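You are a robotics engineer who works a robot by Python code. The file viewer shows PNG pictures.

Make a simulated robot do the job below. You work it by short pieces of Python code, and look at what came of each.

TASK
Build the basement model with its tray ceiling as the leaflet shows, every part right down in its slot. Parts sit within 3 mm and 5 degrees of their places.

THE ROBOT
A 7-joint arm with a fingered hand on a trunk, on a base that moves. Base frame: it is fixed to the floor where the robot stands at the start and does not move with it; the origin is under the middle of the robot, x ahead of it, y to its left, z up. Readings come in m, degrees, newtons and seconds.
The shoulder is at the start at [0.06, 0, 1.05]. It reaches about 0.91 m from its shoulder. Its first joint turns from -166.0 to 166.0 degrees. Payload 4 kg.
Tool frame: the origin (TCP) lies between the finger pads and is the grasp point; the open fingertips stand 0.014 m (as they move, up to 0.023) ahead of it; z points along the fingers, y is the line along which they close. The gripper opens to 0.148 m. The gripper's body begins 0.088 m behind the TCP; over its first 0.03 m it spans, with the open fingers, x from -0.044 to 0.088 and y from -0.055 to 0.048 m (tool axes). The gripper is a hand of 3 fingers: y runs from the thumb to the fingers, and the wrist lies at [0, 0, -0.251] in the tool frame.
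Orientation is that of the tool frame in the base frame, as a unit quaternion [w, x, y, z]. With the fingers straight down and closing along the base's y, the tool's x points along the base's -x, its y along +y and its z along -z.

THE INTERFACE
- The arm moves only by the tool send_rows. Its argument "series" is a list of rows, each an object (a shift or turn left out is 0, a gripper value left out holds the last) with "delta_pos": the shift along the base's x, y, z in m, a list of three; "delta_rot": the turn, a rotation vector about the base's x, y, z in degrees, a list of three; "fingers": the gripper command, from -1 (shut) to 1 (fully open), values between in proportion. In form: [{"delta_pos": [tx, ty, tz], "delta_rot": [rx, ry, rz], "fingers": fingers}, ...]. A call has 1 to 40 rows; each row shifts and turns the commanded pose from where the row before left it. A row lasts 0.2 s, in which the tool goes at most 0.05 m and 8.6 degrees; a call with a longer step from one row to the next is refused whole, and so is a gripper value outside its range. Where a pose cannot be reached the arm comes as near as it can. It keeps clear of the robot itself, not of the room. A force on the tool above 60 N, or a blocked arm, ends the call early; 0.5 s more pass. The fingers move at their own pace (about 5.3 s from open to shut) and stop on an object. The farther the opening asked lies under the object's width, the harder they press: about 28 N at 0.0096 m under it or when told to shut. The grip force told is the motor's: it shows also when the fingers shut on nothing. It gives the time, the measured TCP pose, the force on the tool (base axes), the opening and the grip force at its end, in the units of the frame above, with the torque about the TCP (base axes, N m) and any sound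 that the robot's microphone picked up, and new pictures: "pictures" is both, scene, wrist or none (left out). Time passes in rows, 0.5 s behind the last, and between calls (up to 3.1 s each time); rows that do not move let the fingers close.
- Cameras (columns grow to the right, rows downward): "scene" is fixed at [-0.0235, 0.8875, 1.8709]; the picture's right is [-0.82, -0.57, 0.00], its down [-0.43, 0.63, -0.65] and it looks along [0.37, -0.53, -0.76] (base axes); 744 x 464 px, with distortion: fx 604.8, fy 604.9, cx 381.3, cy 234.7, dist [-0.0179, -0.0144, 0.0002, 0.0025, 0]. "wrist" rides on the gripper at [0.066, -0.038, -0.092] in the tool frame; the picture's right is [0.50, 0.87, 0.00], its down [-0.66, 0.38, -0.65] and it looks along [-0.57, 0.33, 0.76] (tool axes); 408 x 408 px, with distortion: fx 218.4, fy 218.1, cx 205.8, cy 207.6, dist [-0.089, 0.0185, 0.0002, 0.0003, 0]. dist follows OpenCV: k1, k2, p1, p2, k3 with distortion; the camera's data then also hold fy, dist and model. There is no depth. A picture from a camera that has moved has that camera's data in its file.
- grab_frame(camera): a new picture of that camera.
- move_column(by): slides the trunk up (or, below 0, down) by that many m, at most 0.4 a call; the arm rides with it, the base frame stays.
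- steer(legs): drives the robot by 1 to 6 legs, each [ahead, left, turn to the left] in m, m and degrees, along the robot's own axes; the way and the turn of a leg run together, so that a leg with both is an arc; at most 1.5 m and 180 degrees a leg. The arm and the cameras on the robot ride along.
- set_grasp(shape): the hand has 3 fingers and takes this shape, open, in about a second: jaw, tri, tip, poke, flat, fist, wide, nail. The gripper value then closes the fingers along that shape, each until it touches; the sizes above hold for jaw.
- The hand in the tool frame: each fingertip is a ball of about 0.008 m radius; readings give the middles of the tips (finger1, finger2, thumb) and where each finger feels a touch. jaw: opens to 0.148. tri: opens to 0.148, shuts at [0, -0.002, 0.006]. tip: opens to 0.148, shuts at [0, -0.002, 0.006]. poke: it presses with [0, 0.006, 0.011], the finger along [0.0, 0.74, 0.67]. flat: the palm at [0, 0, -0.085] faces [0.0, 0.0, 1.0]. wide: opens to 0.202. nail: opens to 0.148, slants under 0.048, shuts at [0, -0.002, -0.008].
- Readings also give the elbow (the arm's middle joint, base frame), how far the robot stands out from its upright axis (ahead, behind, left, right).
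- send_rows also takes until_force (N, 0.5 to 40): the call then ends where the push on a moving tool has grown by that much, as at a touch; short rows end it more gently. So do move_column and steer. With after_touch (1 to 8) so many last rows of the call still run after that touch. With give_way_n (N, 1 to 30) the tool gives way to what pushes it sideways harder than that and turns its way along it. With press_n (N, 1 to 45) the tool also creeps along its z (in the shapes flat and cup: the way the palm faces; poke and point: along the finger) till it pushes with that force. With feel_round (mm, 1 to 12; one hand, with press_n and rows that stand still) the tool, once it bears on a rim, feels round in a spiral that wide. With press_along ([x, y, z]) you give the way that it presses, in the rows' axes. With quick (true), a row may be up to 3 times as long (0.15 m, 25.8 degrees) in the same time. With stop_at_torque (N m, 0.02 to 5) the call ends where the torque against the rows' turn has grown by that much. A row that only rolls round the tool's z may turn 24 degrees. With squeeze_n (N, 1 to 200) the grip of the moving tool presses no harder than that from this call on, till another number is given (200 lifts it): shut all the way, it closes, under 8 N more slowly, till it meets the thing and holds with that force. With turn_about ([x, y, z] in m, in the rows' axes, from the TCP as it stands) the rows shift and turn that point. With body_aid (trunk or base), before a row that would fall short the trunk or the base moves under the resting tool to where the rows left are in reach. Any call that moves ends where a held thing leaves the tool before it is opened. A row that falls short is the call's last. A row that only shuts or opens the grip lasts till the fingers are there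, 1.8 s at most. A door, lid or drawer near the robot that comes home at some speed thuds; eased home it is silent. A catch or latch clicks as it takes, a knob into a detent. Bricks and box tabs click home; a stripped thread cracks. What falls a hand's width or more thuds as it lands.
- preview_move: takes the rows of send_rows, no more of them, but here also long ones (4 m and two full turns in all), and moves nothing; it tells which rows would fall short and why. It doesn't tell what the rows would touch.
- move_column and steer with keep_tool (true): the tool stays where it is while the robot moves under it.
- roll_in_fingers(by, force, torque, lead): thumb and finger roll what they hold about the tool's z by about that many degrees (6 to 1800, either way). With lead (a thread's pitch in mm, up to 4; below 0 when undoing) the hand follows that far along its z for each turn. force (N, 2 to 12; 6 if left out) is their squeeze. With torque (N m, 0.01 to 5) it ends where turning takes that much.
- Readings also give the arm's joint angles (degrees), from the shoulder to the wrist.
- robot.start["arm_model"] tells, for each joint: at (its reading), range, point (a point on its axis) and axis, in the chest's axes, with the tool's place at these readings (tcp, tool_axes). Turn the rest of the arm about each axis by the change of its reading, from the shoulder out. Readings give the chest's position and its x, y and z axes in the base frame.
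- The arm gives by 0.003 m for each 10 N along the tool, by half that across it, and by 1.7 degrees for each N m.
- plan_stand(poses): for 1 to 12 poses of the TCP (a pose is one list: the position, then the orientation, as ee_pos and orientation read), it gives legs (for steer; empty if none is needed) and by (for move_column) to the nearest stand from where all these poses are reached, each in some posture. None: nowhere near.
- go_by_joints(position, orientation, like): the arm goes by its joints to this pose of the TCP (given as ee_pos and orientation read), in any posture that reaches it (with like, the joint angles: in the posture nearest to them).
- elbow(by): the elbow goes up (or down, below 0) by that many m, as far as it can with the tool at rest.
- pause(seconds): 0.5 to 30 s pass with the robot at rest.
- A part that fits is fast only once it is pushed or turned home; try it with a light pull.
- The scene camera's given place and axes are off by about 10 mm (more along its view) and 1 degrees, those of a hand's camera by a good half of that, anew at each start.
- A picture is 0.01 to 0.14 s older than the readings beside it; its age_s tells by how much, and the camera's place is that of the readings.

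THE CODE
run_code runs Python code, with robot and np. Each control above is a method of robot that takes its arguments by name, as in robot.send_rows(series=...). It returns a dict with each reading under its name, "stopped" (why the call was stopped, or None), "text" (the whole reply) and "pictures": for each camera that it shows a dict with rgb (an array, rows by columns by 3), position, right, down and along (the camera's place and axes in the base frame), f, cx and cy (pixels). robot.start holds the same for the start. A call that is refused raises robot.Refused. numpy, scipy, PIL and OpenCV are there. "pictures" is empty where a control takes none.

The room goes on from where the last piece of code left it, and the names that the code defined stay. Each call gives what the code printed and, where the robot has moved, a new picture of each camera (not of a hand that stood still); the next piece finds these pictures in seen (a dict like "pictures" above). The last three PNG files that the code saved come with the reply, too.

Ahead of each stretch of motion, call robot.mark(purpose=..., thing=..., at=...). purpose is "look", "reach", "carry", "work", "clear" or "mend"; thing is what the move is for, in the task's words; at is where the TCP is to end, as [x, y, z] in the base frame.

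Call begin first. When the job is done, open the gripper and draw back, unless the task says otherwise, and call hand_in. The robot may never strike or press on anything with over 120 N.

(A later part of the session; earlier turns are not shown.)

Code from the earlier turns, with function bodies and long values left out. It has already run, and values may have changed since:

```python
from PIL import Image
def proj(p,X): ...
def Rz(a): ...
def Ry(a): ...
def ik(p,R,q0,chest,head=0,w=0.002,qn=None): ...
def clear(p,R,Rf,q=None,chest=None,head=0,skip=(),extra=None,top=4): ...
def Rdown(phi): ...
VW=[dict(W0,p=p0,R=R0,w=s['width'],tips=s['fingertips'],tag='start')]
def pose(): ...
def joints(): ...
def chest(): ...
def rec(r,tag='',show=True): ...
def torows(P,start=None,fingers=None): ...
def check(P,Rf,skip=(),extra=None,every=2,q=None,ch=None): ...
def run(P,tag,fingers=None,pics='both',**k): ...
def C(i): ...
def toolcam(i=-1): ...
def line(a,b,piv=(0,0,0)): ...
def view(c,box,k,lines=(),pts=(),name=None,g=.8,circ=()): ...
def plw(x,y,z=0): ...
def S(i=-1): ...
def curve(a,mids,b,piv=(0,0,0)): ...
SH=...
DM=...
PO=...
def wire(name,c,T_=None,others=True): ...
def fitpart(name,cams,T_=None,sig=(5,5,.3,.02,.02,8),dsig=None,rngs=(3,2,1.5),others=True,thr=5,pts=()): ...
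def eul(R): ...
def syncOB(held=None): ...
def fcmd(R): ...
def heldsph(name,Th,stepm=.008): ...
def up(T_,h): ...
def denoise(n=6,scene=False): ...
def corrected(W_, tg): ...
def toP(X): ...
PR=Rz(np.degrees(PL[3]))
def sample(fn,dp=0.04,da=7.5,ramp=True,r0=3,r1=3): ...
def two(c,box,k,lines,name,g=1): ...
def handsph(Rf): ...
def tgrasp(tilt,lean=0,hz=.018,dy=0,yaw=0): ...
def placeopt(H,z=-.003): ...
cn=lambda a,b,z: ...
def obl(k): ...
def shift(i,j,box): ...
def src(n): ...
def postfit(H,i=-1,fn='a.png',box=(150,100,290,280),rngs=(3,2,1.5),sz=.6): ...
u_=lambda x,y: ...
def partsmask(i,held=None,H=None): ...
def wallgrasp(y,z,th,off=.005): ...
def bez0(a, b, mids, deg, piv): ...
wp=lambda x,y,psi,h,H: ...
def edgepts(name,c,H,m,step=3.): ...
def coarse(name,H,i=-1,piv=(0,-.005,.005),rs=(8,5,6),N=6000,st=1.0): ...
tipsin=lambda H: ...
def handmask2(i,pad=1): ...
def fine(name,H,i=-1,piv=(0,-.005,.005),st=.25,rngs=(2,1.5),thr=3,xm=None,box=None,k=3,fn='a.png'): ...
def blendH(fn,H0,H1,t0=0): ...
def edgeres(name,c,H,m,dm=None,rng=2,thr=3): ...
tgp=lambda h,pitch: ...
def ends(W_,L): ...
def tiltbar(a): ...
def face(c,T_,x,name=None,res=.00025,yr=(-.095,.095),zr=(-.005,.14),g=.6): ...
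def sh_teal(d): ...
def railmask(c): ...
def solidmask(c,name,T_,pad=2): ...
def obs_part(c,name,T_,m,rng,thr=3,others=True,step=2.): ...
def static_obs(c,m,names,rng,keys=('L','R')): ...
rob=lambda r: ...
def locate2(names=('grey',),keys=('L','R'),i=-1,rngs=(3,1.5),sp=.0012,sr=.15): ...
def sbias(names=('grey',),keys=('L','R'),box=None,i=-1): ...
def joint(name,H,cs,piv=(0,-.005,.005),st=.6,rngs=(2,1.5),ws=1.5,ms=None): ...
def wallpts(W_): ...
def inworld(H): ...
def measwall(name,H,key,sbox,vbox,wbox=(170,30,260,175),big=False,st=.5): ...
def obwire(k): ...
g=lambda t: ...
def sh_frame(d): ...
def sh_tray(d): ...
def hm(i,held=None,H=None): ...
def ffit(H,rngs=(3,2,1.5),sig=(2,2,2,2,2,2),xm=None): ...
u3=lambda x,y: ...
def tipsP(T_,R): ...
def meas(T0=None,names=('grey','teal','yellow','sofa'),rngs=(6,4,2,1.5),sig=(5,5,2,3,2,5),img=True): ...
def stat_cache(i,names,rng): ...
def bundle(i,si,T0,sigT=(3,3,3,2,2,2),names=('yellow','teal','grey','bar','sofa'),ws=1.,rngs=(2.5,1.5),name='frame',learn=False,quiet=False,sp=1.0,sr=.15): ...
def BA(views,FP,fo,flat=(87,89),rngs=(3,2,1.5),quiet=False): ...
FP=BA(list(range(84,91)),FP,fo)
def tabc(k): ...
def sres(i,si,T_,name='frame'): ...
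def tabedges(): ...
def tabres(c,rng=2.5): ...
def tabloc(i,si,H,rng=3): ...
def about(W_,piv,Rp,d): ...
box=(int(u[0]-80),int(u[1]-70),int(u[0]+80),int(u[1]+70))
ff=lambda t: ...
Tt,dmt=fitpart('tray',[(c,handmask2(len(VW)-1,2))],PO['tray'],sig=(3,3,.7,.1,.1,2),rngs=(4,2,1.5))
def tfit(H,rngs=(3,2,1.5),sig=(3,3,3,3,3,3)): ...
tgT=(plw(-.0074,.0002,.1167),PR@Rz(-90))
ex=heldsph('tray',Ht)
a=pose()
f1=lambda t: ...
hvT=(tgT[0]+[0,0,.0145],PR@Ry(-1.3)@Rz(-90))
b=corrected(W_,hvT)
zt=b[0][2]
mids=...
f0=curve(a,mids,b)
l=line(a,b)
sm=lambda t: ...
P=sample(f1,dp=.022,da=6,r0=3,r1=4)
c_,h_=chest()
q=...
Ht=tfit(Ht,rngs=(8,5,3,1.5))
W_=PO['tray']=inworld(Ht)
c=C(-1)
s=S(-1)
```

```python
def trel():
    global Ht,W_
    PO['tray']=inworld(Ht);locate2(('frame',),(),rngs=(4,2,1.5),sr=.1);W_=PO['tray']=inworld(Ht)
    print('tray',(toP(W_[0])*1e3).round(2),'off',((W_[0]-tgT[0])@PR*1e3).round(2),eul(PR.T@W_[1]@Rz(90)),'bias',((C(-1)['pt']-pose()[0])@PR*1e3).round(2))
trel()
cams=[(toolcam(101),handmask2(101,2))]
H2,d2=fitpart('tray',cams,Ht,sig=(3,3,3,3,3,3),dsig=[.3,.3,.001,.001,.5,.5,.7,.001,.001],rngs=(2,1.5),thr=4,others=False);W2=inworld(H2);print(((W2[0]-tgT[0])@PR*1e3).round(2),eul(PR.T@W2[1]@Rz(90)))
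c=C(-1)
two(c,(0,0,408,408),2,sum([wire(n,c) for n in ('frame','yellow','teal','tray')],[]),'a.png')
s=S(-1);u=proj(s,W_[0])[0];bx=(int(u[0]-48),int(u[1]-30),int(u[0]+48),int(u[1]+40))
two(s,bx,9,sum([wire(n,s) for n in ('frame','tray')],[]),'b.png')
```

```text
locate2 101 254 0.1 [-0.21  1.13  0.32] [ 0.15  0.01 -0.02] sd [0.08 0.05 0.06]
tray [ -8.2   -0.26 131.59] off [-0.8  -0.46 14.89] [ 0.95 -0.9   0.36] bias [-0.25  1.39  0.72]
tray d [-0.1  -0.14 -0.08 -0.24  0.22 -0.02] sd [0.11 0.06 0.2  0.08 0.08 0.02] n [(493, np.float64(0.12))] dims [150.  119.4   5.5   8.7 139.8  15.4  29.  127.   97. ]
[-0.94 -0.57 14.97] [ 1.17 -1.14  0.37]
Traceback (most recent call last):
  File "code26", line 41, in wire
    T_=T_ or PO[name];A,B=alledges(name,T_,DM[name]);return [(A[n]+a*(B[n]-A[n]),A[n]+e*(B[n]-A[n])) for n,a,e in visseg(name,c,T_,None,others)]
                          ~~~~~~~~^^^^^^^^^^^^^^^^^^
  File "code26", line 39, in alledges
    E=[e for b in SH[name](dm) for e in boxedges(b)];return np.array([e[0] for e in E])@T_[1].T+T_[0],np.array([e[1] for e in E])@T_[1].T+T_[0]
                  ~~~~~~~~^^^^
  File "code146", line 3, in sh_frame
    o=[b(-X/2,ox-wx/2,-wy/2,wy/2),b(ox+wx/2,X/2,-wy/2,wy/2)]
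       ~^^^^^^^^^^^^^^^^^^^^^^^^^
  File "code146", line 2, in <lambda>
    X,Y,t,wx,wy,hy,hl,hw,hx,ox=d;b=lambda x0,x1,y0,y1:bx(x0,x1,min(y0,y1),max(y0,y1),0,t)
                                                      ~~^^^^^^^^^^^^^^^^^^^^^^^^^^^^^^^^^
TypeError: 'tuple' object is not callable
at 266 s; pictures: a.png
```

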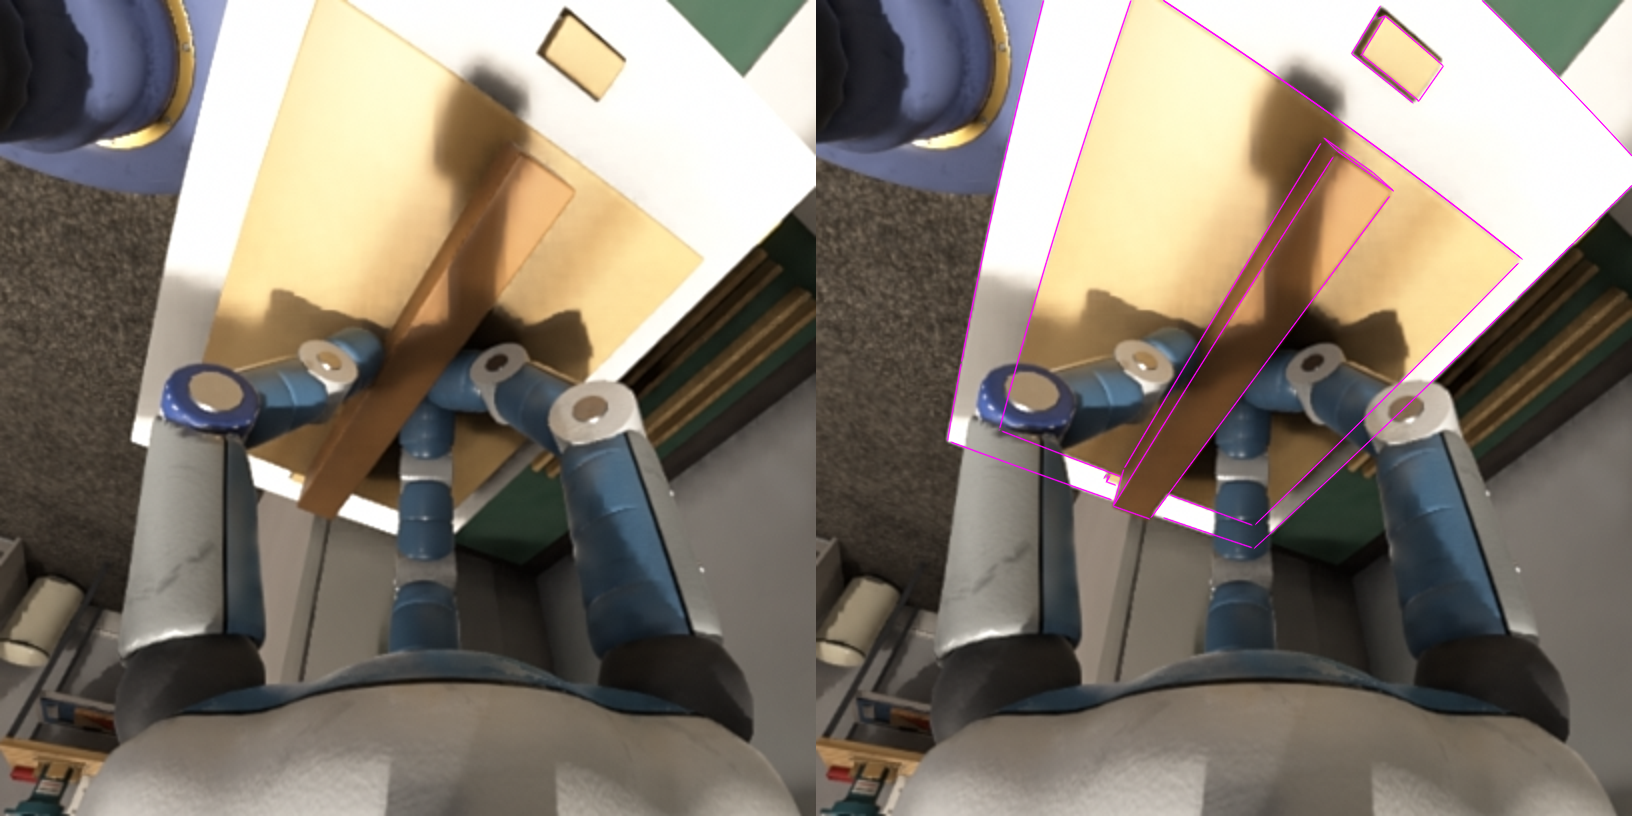

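```python
bx=lambda x0,x1,y0,y1,z0,z1:np.array([[x0,y0,z0],[x1,y1,z1]],float)
print(SH['tray'](DM['tray']))
DM['tray']=d2;Ht=H2;W_=inworld(Ht)
b=corrected(W_,(tgT[0]+PR@[-.0002,0,0]+[0,0,.0075],PR@Ry(-.4)@Rz(-90)))
print(toP(b[0]+b[1]@[0,0,-.251])*1e3)
r=run(sample(line(pose(),b),dp=.002,da=.5,ramp=False),'tray near rim',until_force=3)
denoise(3,True)
Ht=tfit(Ht,rngs=(5,3,1.5));trel()
s=S(-1);u=proj(s,W_[0])[0];bb=(int(u[0]-48),int(u[1]-30),int(u[0]+48),int(u[1]+40))
two(s,bb,9,sum([wire(n,s) for n in ('frame','tray')],[]),'b.png')
```

```text
[array([[-0.0749, -0.0599,  0.0055],
       [ 0.0749,  0.0599,  0.0087]]), array([[-0.0698, -0.0078,  0.0087],
       [ 0.0698,  0.0078,  0.0282]]), array([[-0.0635, -0.0485,  0.    ],
       [ 0.0635,  0.0485,  0.0055]])]
[  6.683    2.2458 398.6766]
| tray near rim W102 S97 time: 267.5; ee_pos: [0.4535, 0.0609, 0.9445]; orientation: [-0.002, 0.735, 0.678, -0.012]; ft_force: [0.4, 0.7, -0.5]; ft_torque: [0.01, -0.01, 0.03]; width: 0.0168; grip_force: 12.3; fingertips: [[0.0074, 0.0053, 0.0032], [-0.0042, 0.0045, 0.0046], [0.0001, -0.0232, 0.0064]]; touch: [-, [-0.0018, 0.001, 0.0047], [0.0003, -0.0164, 0.0059]]; joint angles: [-10.4, -12.2, -6.1, 99.3, -1.9, 94.1, 9.0]; joints allow a turn about the tool's z of: [170.0, -190.0]
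tray d [ 0.05 -0.08  0.07 -0.03  0.24  0.29] sd [0.01 0.02 0.05 0.05 0.05 0.02] n [(492, np.float64(0.13))] dims 
[ 0.0001 -0.0078  0.0246] [-178.15   -0.84  179.07]
tips in part [[-7.4, 13.9, 20.8], [4.2, 12.8, 19.6], [-0.5, -14.8, 18.6]]
locate2 102 264 0.1 [ 0.04 -0.08 -0.15] [0.13 0.02 0.01] sd [0.06 0.04 0.06]
tray [ -7.59  -0.11 123.59] off [-0.19 -0.31  6.89] [ 0.25 -0.64 -0.36] bias [ 0.19  0.59 -0.16]
at 268 s; pictures: scene, wrist, b.png
```

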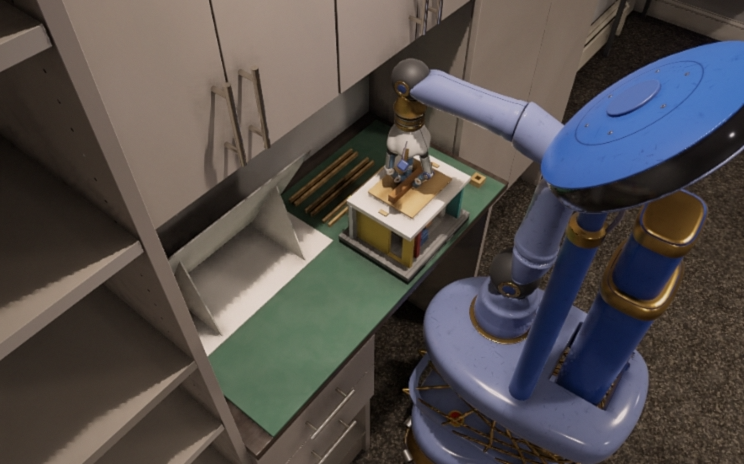

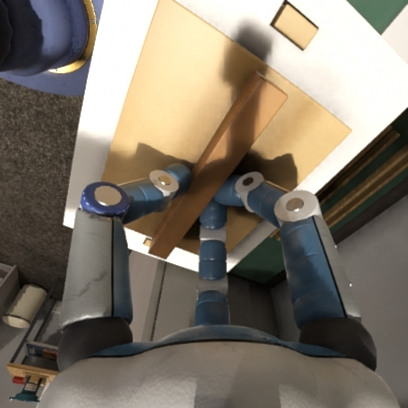

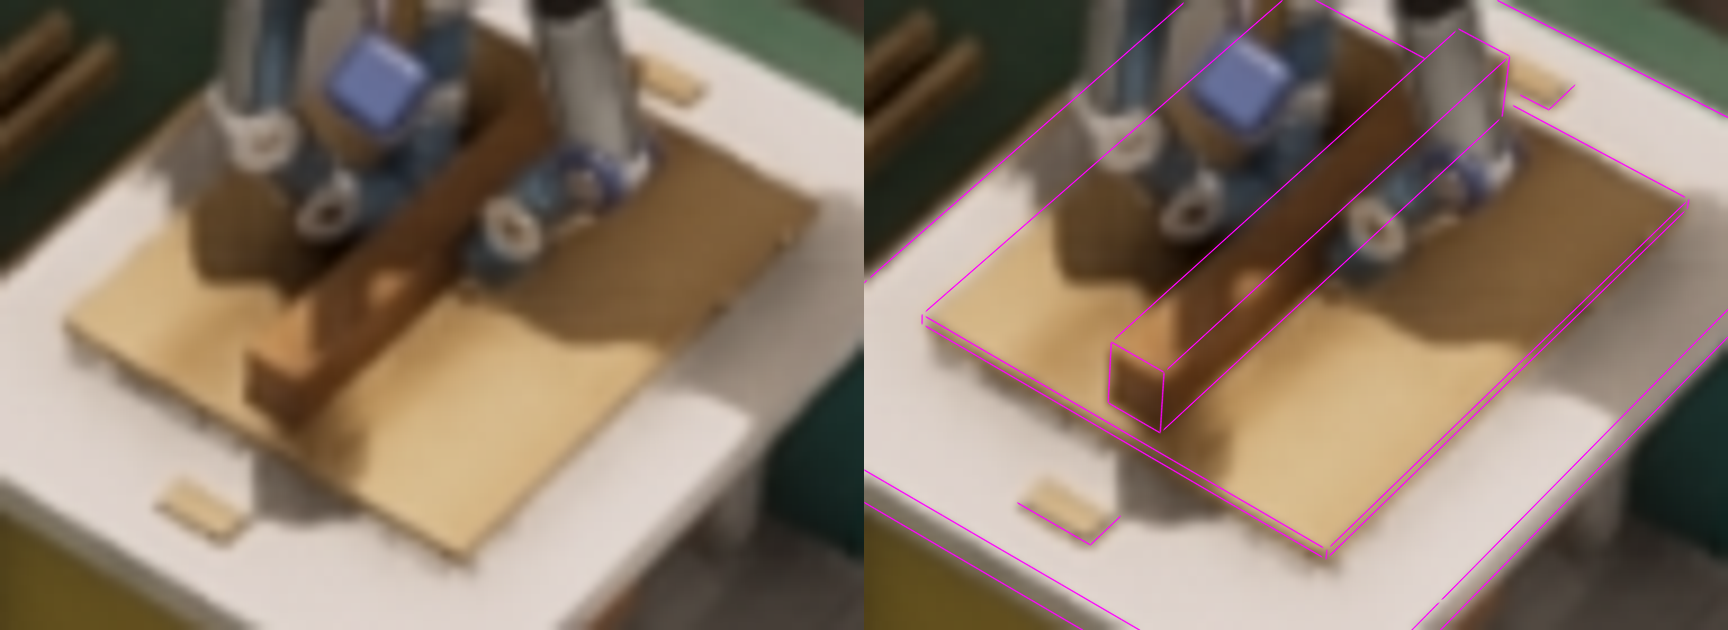

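```python
b=corrected(W_,(W_[0]+PR@[0,.0002,-.0006],Rz(.3)@W_[1]))
P=[b]+[up(b,-z) for z in(.0015,.003,.0045,.0057,.0067,.0077,.0087)]
r=run(P,'seat tray',until_force=3.5)
denoise(3,True)
Ht=tfit(Ht,rngs=(7,5,3,1.5));trel()
s=S(-1);two(s,bb,9,sum([wire(n,s) for n in ('frame','tray')],[]),'b.png')
c=C(-1);two(c,(0,0,408,408),2,sum([wire(n,c) for n in ('frame','tray')],[]),'a.png')
```

```text
| seat tray W103 S98 time: 269.6; ee_pos: [0.4531, 0.0612, 0.9385]; orientation: [-0.003, 0.735, 0.678, -0.012]; ft_force: [0.3, -0.6, 0.2]; ft_torque: [-0.02, 0.03, -0.04]; width: 0.0169; grip_force: 11.7; fingertips: [[0.0074, 0.0053, 0.0032], [-0.0042, 0.0045, 0.0046], [0.0001, -0.0232, 0.0064]]; touch: [-, [-0.002, 0.0005, 0.0044], [-0.0007, -0.0172, 0.0059]]; joint angles: [-10.4, -12.3, -6.0, 100.4, -1.8, 93.1, 9.1]; joints allow a turn about the tool's z of: [170.0, -190.0]; stopped in row 8: the force on the tool changed by as much as was asked; the commanded pose now lies on the row's line, as far along as the tool got
tray d [-0.04 -0.19 -0.28  0.59 -0.21 -0.33] sd [0.01 0.02 0.05 0.05 0.05 0.02] n [(493, np.float64(0.13))] dims 
[ 0.     -0.008   0.0243] [-178.74   -0.64  178.75]
tips in part [[-7.3, 13.9, 20.7], [4.3, 12.8, 19.5], [-0.6, -14.8, 18.2]]
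locate2 103 277 0.1 [-0.09  0.1  -0.39] [ 0.11 -0.02  0.05] sd [0.06 0.04 0.05]
tray [ -8.     0.46 118.06] off [-0.6   0.26  1.36] [ 0.08 -0.04 -0.01] bias [0.39 0.91 0.03]
at 270 s; pictures: scene, wrist, b.png, a.png
```

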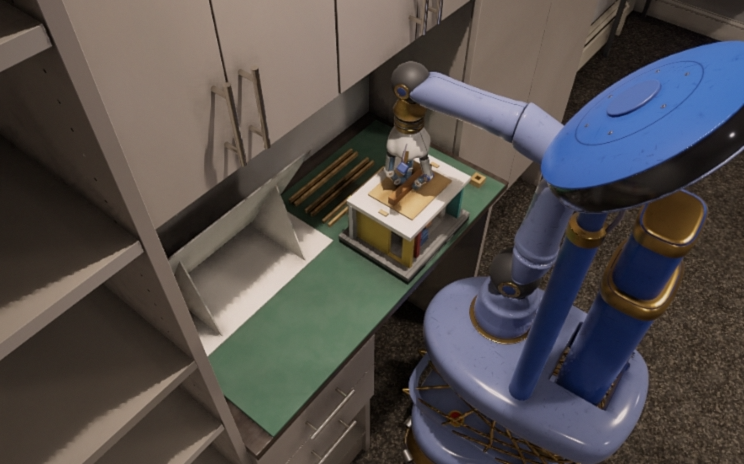

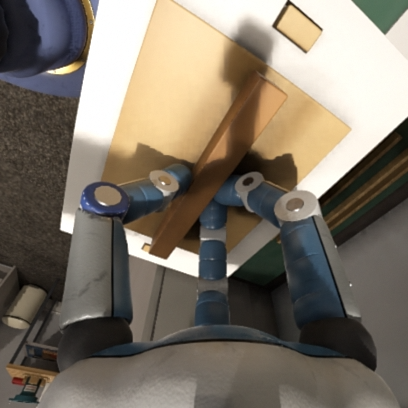

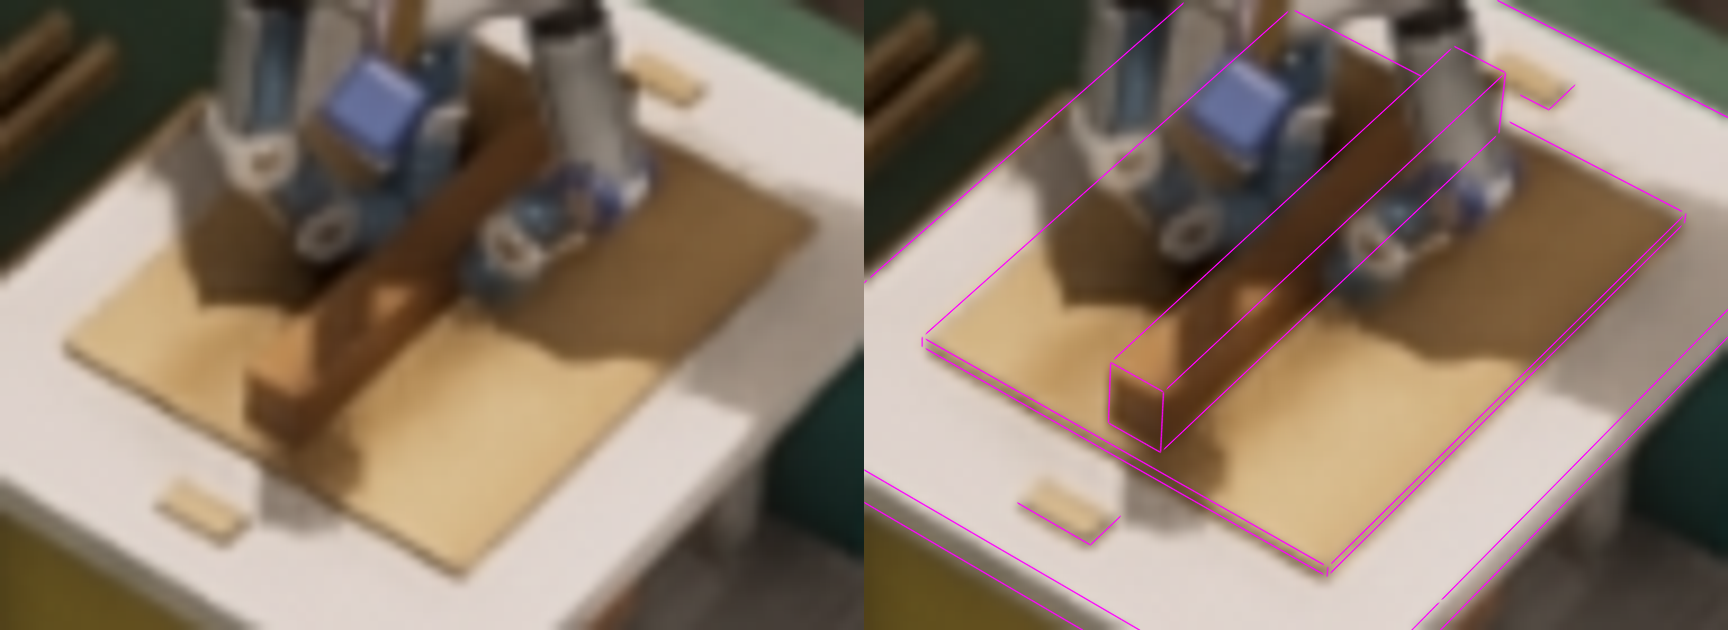

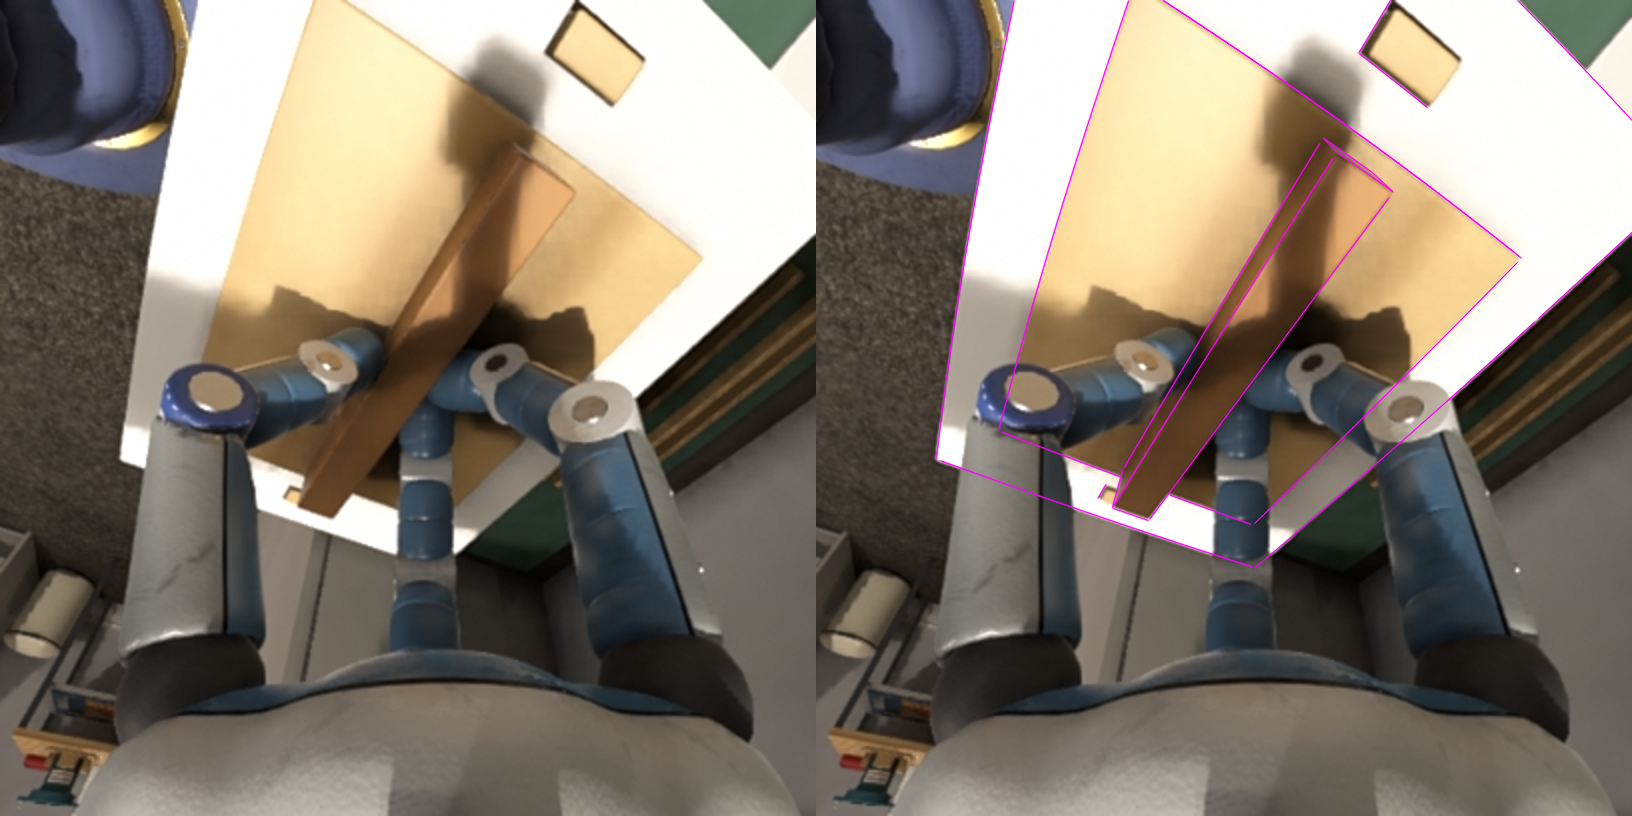

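```python
a=pose();END=(plw(-.145,.03,.205),PR@Rdown(100))
robot.mark(purpose='clear',thing='ceiling tray',at=END[0].tolist())
rows=[{'delta_pos':(PR@[-d*1e-3,0,0]).tolist()} for d in(.3,.4,.3,.1,.1)]
rows[0]['fingers']=float(fcmd(.029))
r=rec(robot.send_rows(series=rows,pictures='both'),'release tray')
denoise(3,True)
Ht=tfit(Ht,rngs=(7,5,3,1.5));trel();syncOB()
a=pose();P=sample(curve(a,[a[0]+[0,0,.045],a[0]+PR@[-.01,0,.062]],END),dp=.02,da=4)
check(P,.029,every=1);print(robot.preview_move(series=torows(P))['text'])
```

```text
| release tray W104 S99 time: 271.5; ee_pos: [0.453, 0.0614, 0.9377]; orientation: [-0.002, 0.735, 0.678, -0.01]; ft_force: [1.1, 0.3, 2.6]; ft_torque: [0.03, -0.08, -0.01]; width: 0.042; grip_force: 0.0; fingertips: [[0.0254, 0.0154, 0.0068], [-0.0253, 0.0149, 0.0058], [0.0, -0.029, 0.0063]]; touch: [[0.0232, 0.0161, 0.0146], -, -]; joint angles: [-10.4, -12.5, -6.0, 100.7, -1.8, 92.9, 9.1]; joints allow a turn about the tool's z of: [170.0, -190.0]
tray d [-0.09  0.37 -0.56  0.01 -0.04  0.  ] sd [0.01 0.02 0.05 0.05 0.05 0.02] n [(531, np.float64(0.12))] dims 
[-0.     -0.0076  0.0237] [-178.75   -0.61  178.75]
tips in part [[-25.1, 23.9, 16.1], [25.6, 22.3, 17.7], [-0.7, -21.0, 17.9]]
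locate2 104 268 0.11 [-0.08  0.35 -0.2 ] [0.12 0.06 0.06] sd [0.06 0.04 0.05]
tray [ -8.     0.44 117.91] off [-0.6   0.24  1.21] [ 0.09 -0.15 -0.  ] bias [0.08 0.77 0.15]
0 [0.453 0.061 0.944] [-10. -12.  -6. 100.  -2.  94.   9.] 0.0 [(0.0054, 'tip', 'tray#1'), (0.0063, 'tip', 'tray#0'), (0.0095, 'tip', 'tray#2')]
1 [0.452 0.062 0.956] [-11. -12.  -6.  97.  -2.  96.   7.] 0.0 [(0.0069, 'tip', 'tray#1'), (0.0171, 'fore', 'cab'), (0.0171, 'wrist', 'cab')]
2 [0.446 0.063 0.973] [-11. -13.  -6.  95.  -2.  99.   6.] 0.0 [(0.0165, 'tip', 'tray#1'), (0.0239, 'fore', 'cab'), (0.024, 'wrist', 'cab')]
3 [0.432 0.066 0.985] [-12. -14.  -6.  94.  -2. 101.   5.] 0.0 [(0.0276, 'tip', 'tray#1'), (0.037, 'fore', 'h1'), (0.037, 'wrist', 'h1')]
4 [0.416 0.071 0.992] [-12. -17.  -5.  95.  -2. 102.   5.] 0.0 [(0.0348, 'tip', 'tray#1'), (0.0502, 'fore', 'h1'), (0.0502, 'wrist', 'h1')]
5 [0.398 0.075 0.996] [-13. -19.  -4.  96.  -1. 104.   5.] 0.0 [(0.0434, 'tip', 'tray#1'), (0.0565, 'fing', 'tray#1'), (0.0585, 'tip', 'tray#0')]
6 [0.381 0.08  0.998] [-13. -22.  -3.  97.  -1. 105.   6.] 0.0 [(0.0548, 'tip', 'tray#1'), (0.0609, 'tip', 'tray#0'), (0.0641, 'fing', 'tray#1')]
7 [0.363 0.085 0.999] [-13. -25.  -1.  99.  -1. 106.   7.] 0.0 [(0.0629, 'tip', 'tray#0'), (0.0668, 'tip', 'frame#0'), (0.0677, 'tip', 'tray#2')]
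8 [0.345 0.09  1.   ] [-14. -27.  -0. 100.  -0. 107.   8.] 0.0 [(0.0672, 'tip', 'tray#0'), (0.0678, 'tip', 'frame#0'), (0.0697, 'tip', 'frame#6')]
9 [0.328 0.095 1.001] [-14. -30.   1. 102.   1. 108.   9.] 0.0 [(0.0702, 'tip', 'frame#0'), (0.0732, 'tip', 'frame#6'), (0.075, 'tip', 'tray#0')]
10 [0.316 0.098 1.001] [-14. -31.   2. 102.   1. 109.   9.] 0.0 [(0.0738, 'tip', 'frame#0'), (0.0776, 'tip', 'frame#6'), (0.0816, 'tip', 'tray#0')]
11 [0.31  0.1   1.001] [-14. -32.   2. 103.   1. 109.  10.] 0.0 [(0.0761, 'tip', 'frame#0'), (0.0804, 'tip', 'frame#6'), (0.0853, 'tip', 'tray#0')]
every row is in reach
fingertips at the last pose, as now bent (base frame): [[0.321, 0.127, 0.996], [0.327, 0.077, 0.997], [0.28, 0.097, 0.996]]
at 272 s; pictures: scene, wrist
```

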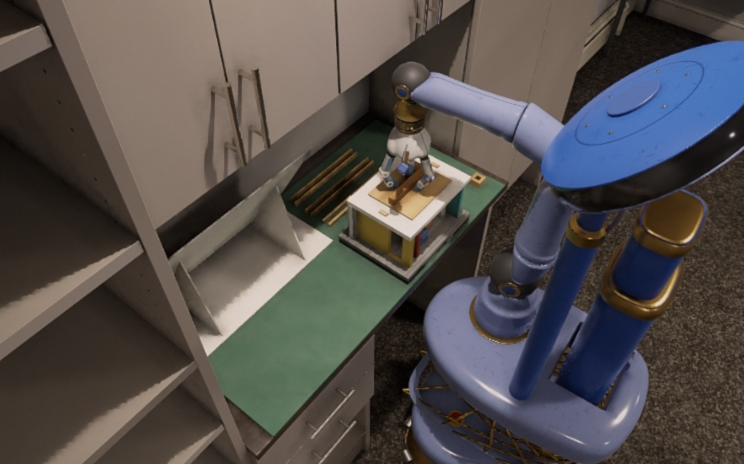

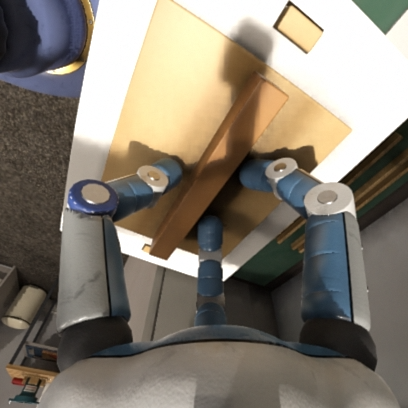

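```python
rows=torows(P);rows[3]['fingers']=float(fcmd(.058))
r=rec(robot.send_rows(series=rows,pictures='both'),'draw back')
denoise(8,True)
locate2(('frame','tray'),(),rngs=(4,2,1.5),sr=.1)
c=C(-1);al=('frame','tray','yellow','teal','grey','post','sofa','table','fire','bar')
two(c,(0,0,408,408),2.2,sum([wire(n,c) for n in al],[]),'a.png',g=.7)
s=S(-1);two(s,box,5,sum([wire(n,s) for n in al],[]),'b.png',g=.8)
```

```text
| draw back W105 S100 time: 275.0; ee_pos: [0.3094, 0.0996, 1.0044]; orientation: [-0.002, 0.666, 0.746, -0.003]; ft_force: [0.1, -0.6, 0.3]; ft_torque: [-0.01, -0.02, -0.03]; width: 0.099; grip_force: 0.1; fingertips: [[0.0501, 0.0285, 0.0065], [-0.0494, 0.0291, 0.0058], [0.0004, -0.0584, 0.0058]]; joint angles: [-36.3, -32.1, -6.5, 102.0, -3.6, 110.2, 23.0]; joints allow a turn about the tool's z of: [0.0, -220.0]
locate2 105 568 0.34 [ 1.29 -0.01 -1.11] [ 0.08  0.08 -0.04] sd [0.12 0.19 0.27]
at 275 s; pictures: scene, wrist, a.png, b.png
```

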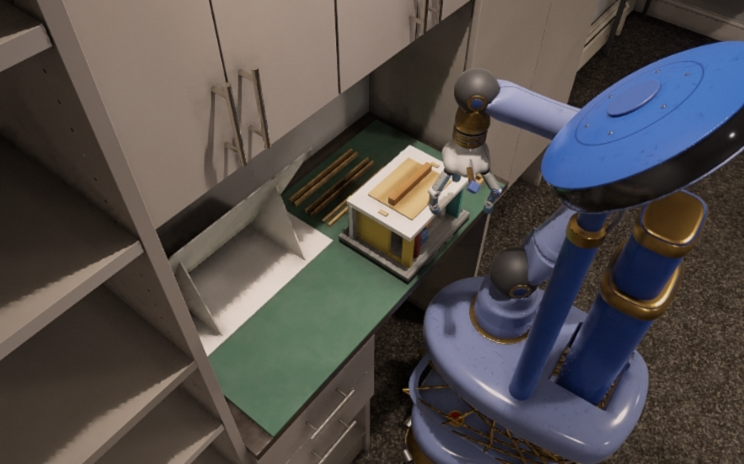

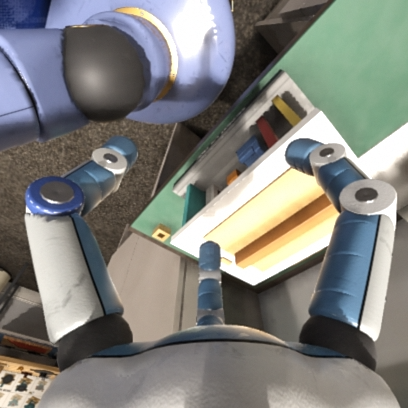

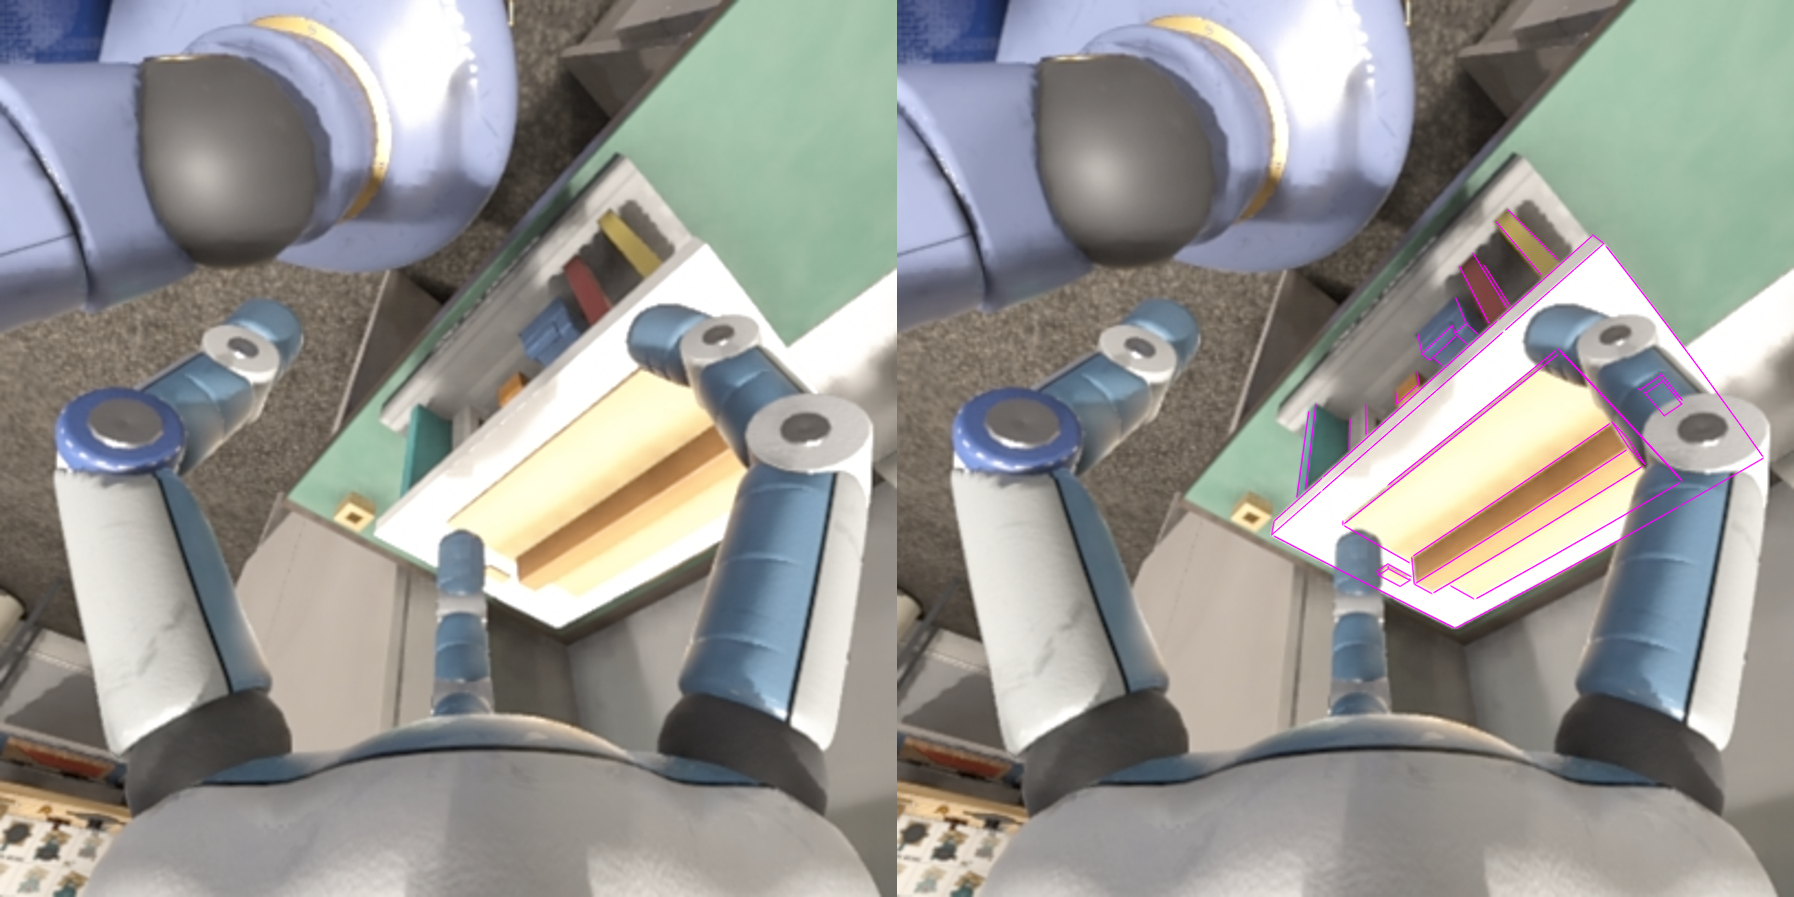

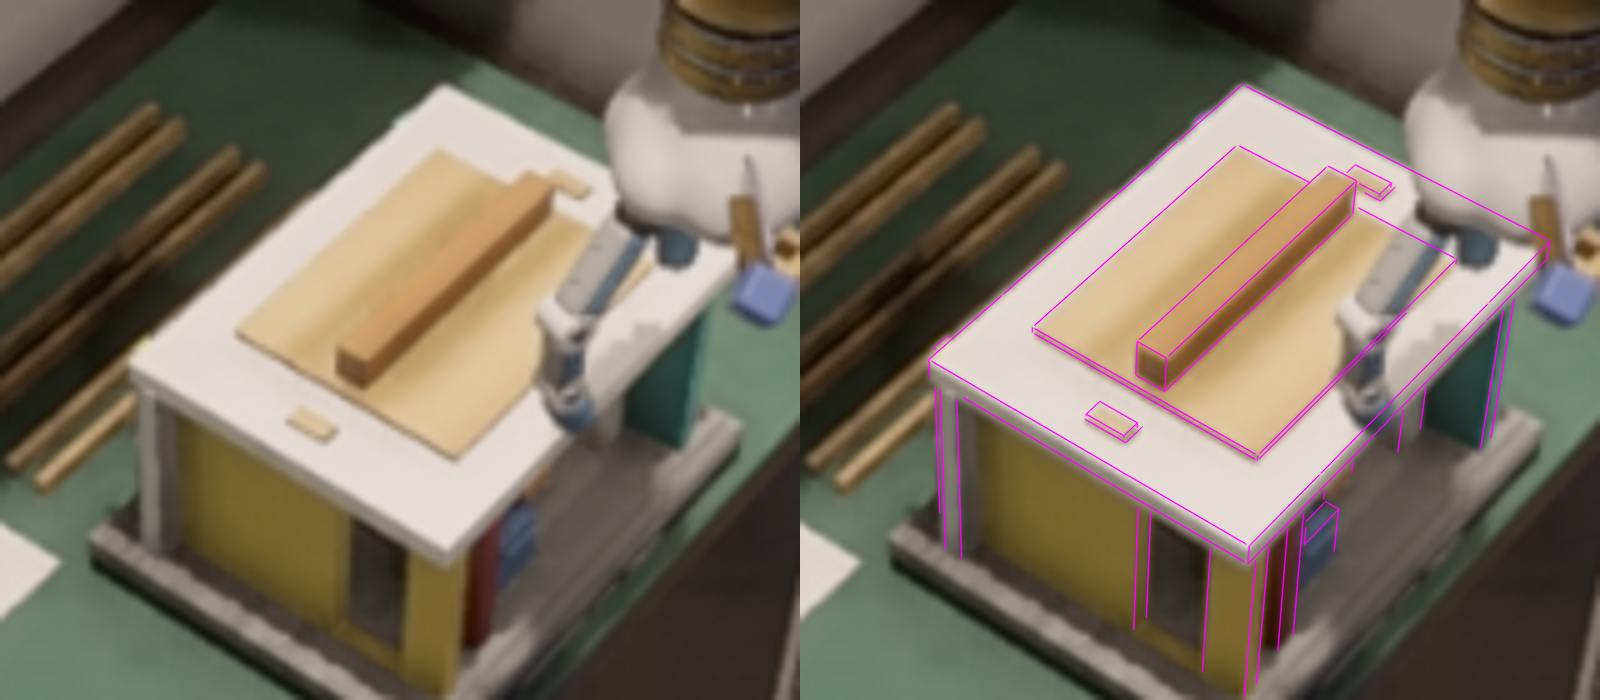

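```python
cs=sbias(('frame','yellow','grey'),(),box=(335,140,428,285))
hm=handmask2(len(VW)-1,2);ms=np.zeros((464,744),'u1');ms[140:218,428:520]=1
for n,sg in(('post',(2,2,.01,4,4,5)),('tray',(2,2,2,2,2,2)),('frame',(2,2,2,2,2,2)),('yellow',(1.5,1.5,1,1.5,1.5,1)),('teal',(1.5,1.5,.3,1.5,1.5,.3))):
    T_,_=fitpart(n,[(c,hm),(cs,ms)],PO[n],sig=sg,rngs=(2,1.5));print('   ',n,(toP(T_[0])*1e3).round(1),eul(PR.T@T_[1]))
# bar: last views through the window
ims=[]
keepT=PO['tray'];keepF=PO['frame'];PO['tray']=Tt
for i,Fp,b_ in((86,FP[87],(40,0,300,200)),(96,keepF,(150,100,408,300))):
    PO['frame']=Fp;ci=C(i);ims.append(view(ci,b_,3.4,sum([wire(n,ci) for n in('bar','sofa','table','fire')],[]),g=.7))
    if i==86:
        for n in('bar','fire','table'):
            T_,_=fitpart(n,[(ci,handmask2(i,2))],PO[n],sig=(1,1,1,3,3,3),rngs=(3,1.5));print('   ',n,(toP(T_[0])*1e3).round(1),eul(PR.T@T_[1]))
PO['tray']=keepT;PO['frame']=keepF
Image.fromarray(np.hstack(ims)).save('a.png')
Image.fromarray(np.hstack([view(S(0),(150,90,530,440),2.4),view(S(-1),(150,90,530,440),2.4)])).save('b.png')
import glob,os;print(sorted(glob.glob('*.png'))+sorted(glob.glob('/tmp/*.png')))
```

```text
scene bias px [-0.15  0.52] 209 0.2
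post d [ 0.17 -0.33  0.    0.13 -0.14 -1.69] sd [0.97 0.46 0.01 0.49 1.11 1.46] n [(26, np.float64(0.15)), (12, np.float64(0.18))] dims 
    post [-75.8  61.2  -9.9] [-0.28  0.28 -3.07]
tray d [ 0.53  1.45 -0.73 -0.89  0.63 -0.91] sd [0.26 0.3  0.28 0.14 0.11 0.15] n [(210, np.float64(0.39)), (99, np.float64(0.24))] dims 
    tray [ -7.6   1.9 117.2] [ -0.42  -0.84 -90.91]
frame d [ 0.12 -0.23 -0.28 -0.36 -0.15 -0.26] sd [0.11 0.08 0.13 0.07 0.07 0.05] n [(214, np.float64(0.17)), (102, np.float64(0.07))] dims 
    frame [ -7.3  -0.  110.7] [-0.35 -0.17 -0.26]
yellow d [-0.1  -0.52 -0.35 -0.13  0.21  0.06] sd [0.53 0.67 0.8  0.22 0.5  0.4 ] n [(24, np.float64(0.13)), (37, np.float64(0.14))] dims 
    yellow [ 0.8 94.1 -8.6] [ 0.21  0.14 90.1 ]
teal d [-0.65  0.18 -0.06 -1.24 -0.41 -0.09] sd [0.74 1.24 0.3  0.53 0.38 0.29] n [(35, np.float64(0.1))] dims 
    teal [ -0.5 -94.2  -8.4] [-0.48  1.22 90.08]
bar d [-0.34  2.75 -0.34  1.92  0.13  0.25] sd [0.31 0.18 0.33 0.15 0.21 0.11] n [(96, np.float64(0.36))] dims 
    bar [46.4 36.5 -9.3] [1.91 0.23 0.26]
fire d [-0.25  0.73 -0.02 -1.58  0.54  0.9 ] sd [0.38 0.78 1.   1.53 0.67 2.89] n [(13, np.float64(0.11))] dims 
    fire [-22.2 -74.1  -9. ] [ -0.46  -1.6  -89.09]
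table d [-0.91 -0.72 -1.06 -0.2  -0.19  0.26] sd [0.51 0.48 0.6  0.75 1.21 0.55] n [(56, np.float64(0.11))] dims 
    table [-27.7 -30.7 -10.1] [  0.2   -0.19 -89.74]
['a.png', 'b.png', 'c.png']
at 275 s; pictures: a.png, b.png
```

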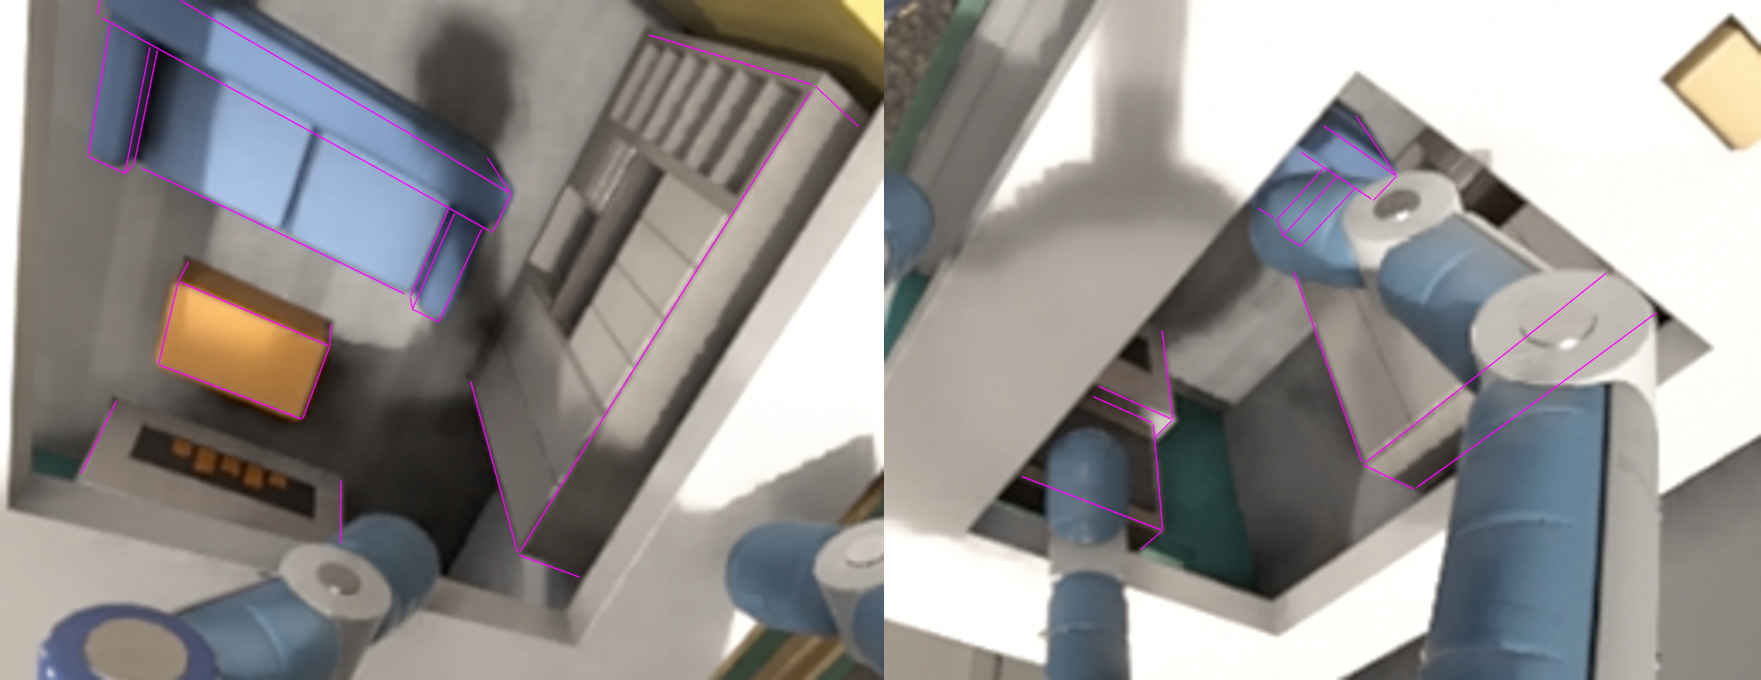

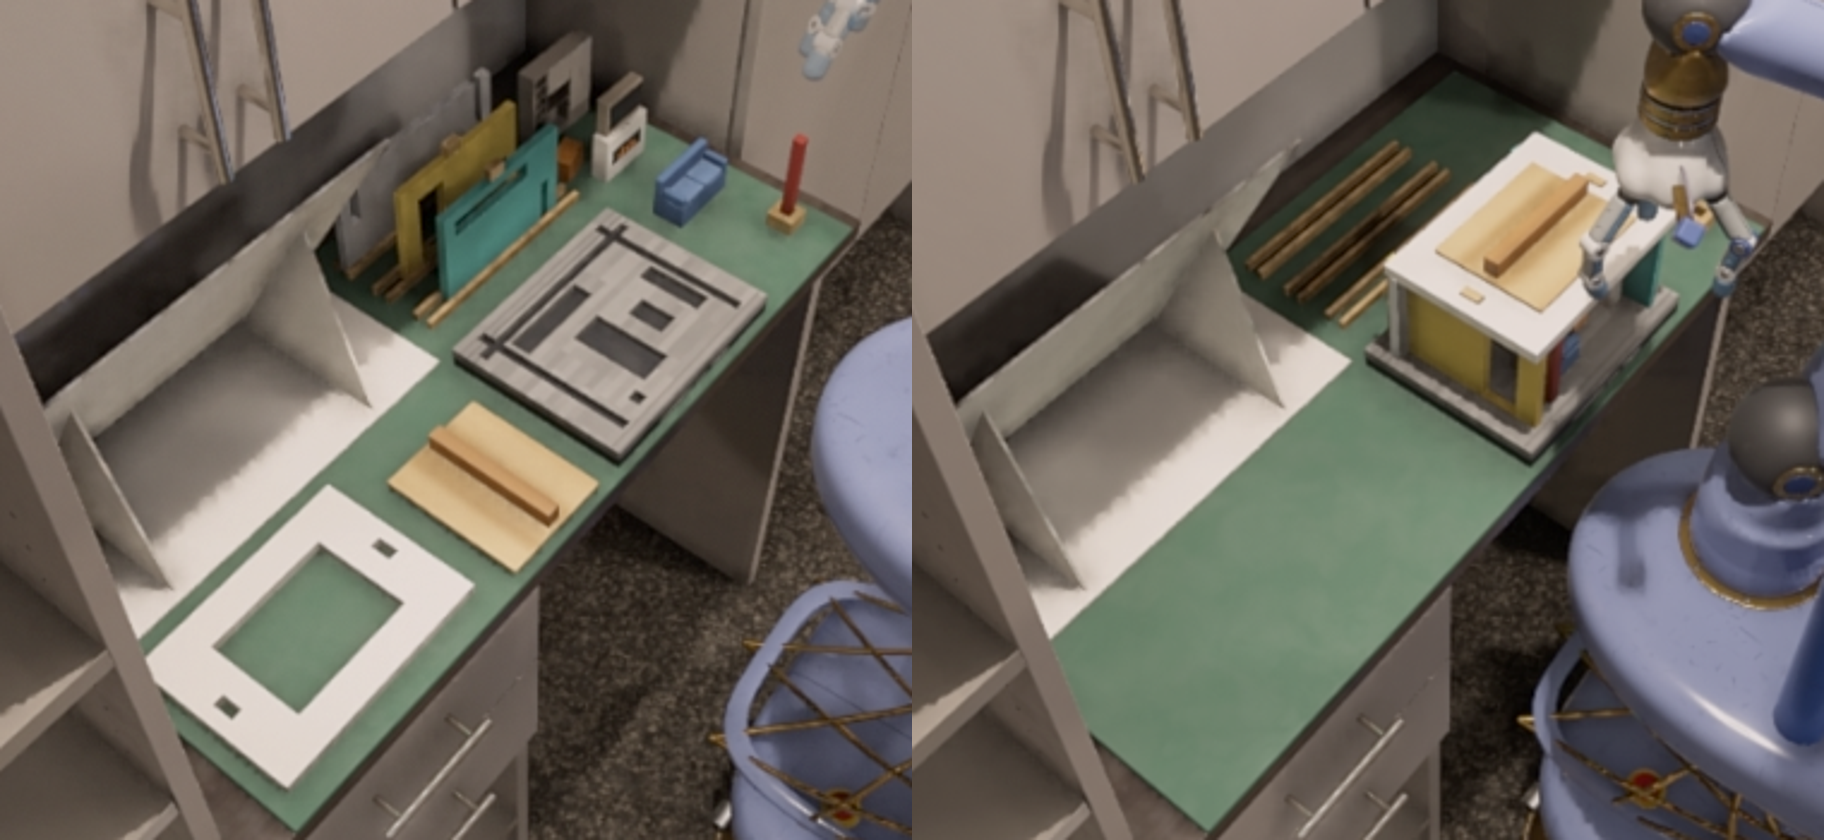

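```python
print(sres(104,99,PO['tray'],'tray'));print(sres(105,100,PO['tray'],'tray'))
Image.fromarray(np.hstack([view(S(99),bb,9),view(S(100),bb,9)])).save('b.png')
Image.fromarray(np.hstack([view(C(4),(0,0,408,330),2.3,g=1.3),view(C(5),(0,0,408,330),2.3,g=1.3)])).save('a.png')
```

```text
{0: 0.68, 1: 1.33, 3: 0.32, 4: -0.76, 5: 0.16, 7: -0.19, 12: 0.22, 13: 0.62, 15: 0.51}
{0: 0.72, 1: 1.41, 3: 0.24, 4: -0.91, 5: 0.13, 7: -0.36, 12: 0.16, 13: 0.46, 15: 0.54}
at 275 s; pictures: b.png, a.png
```

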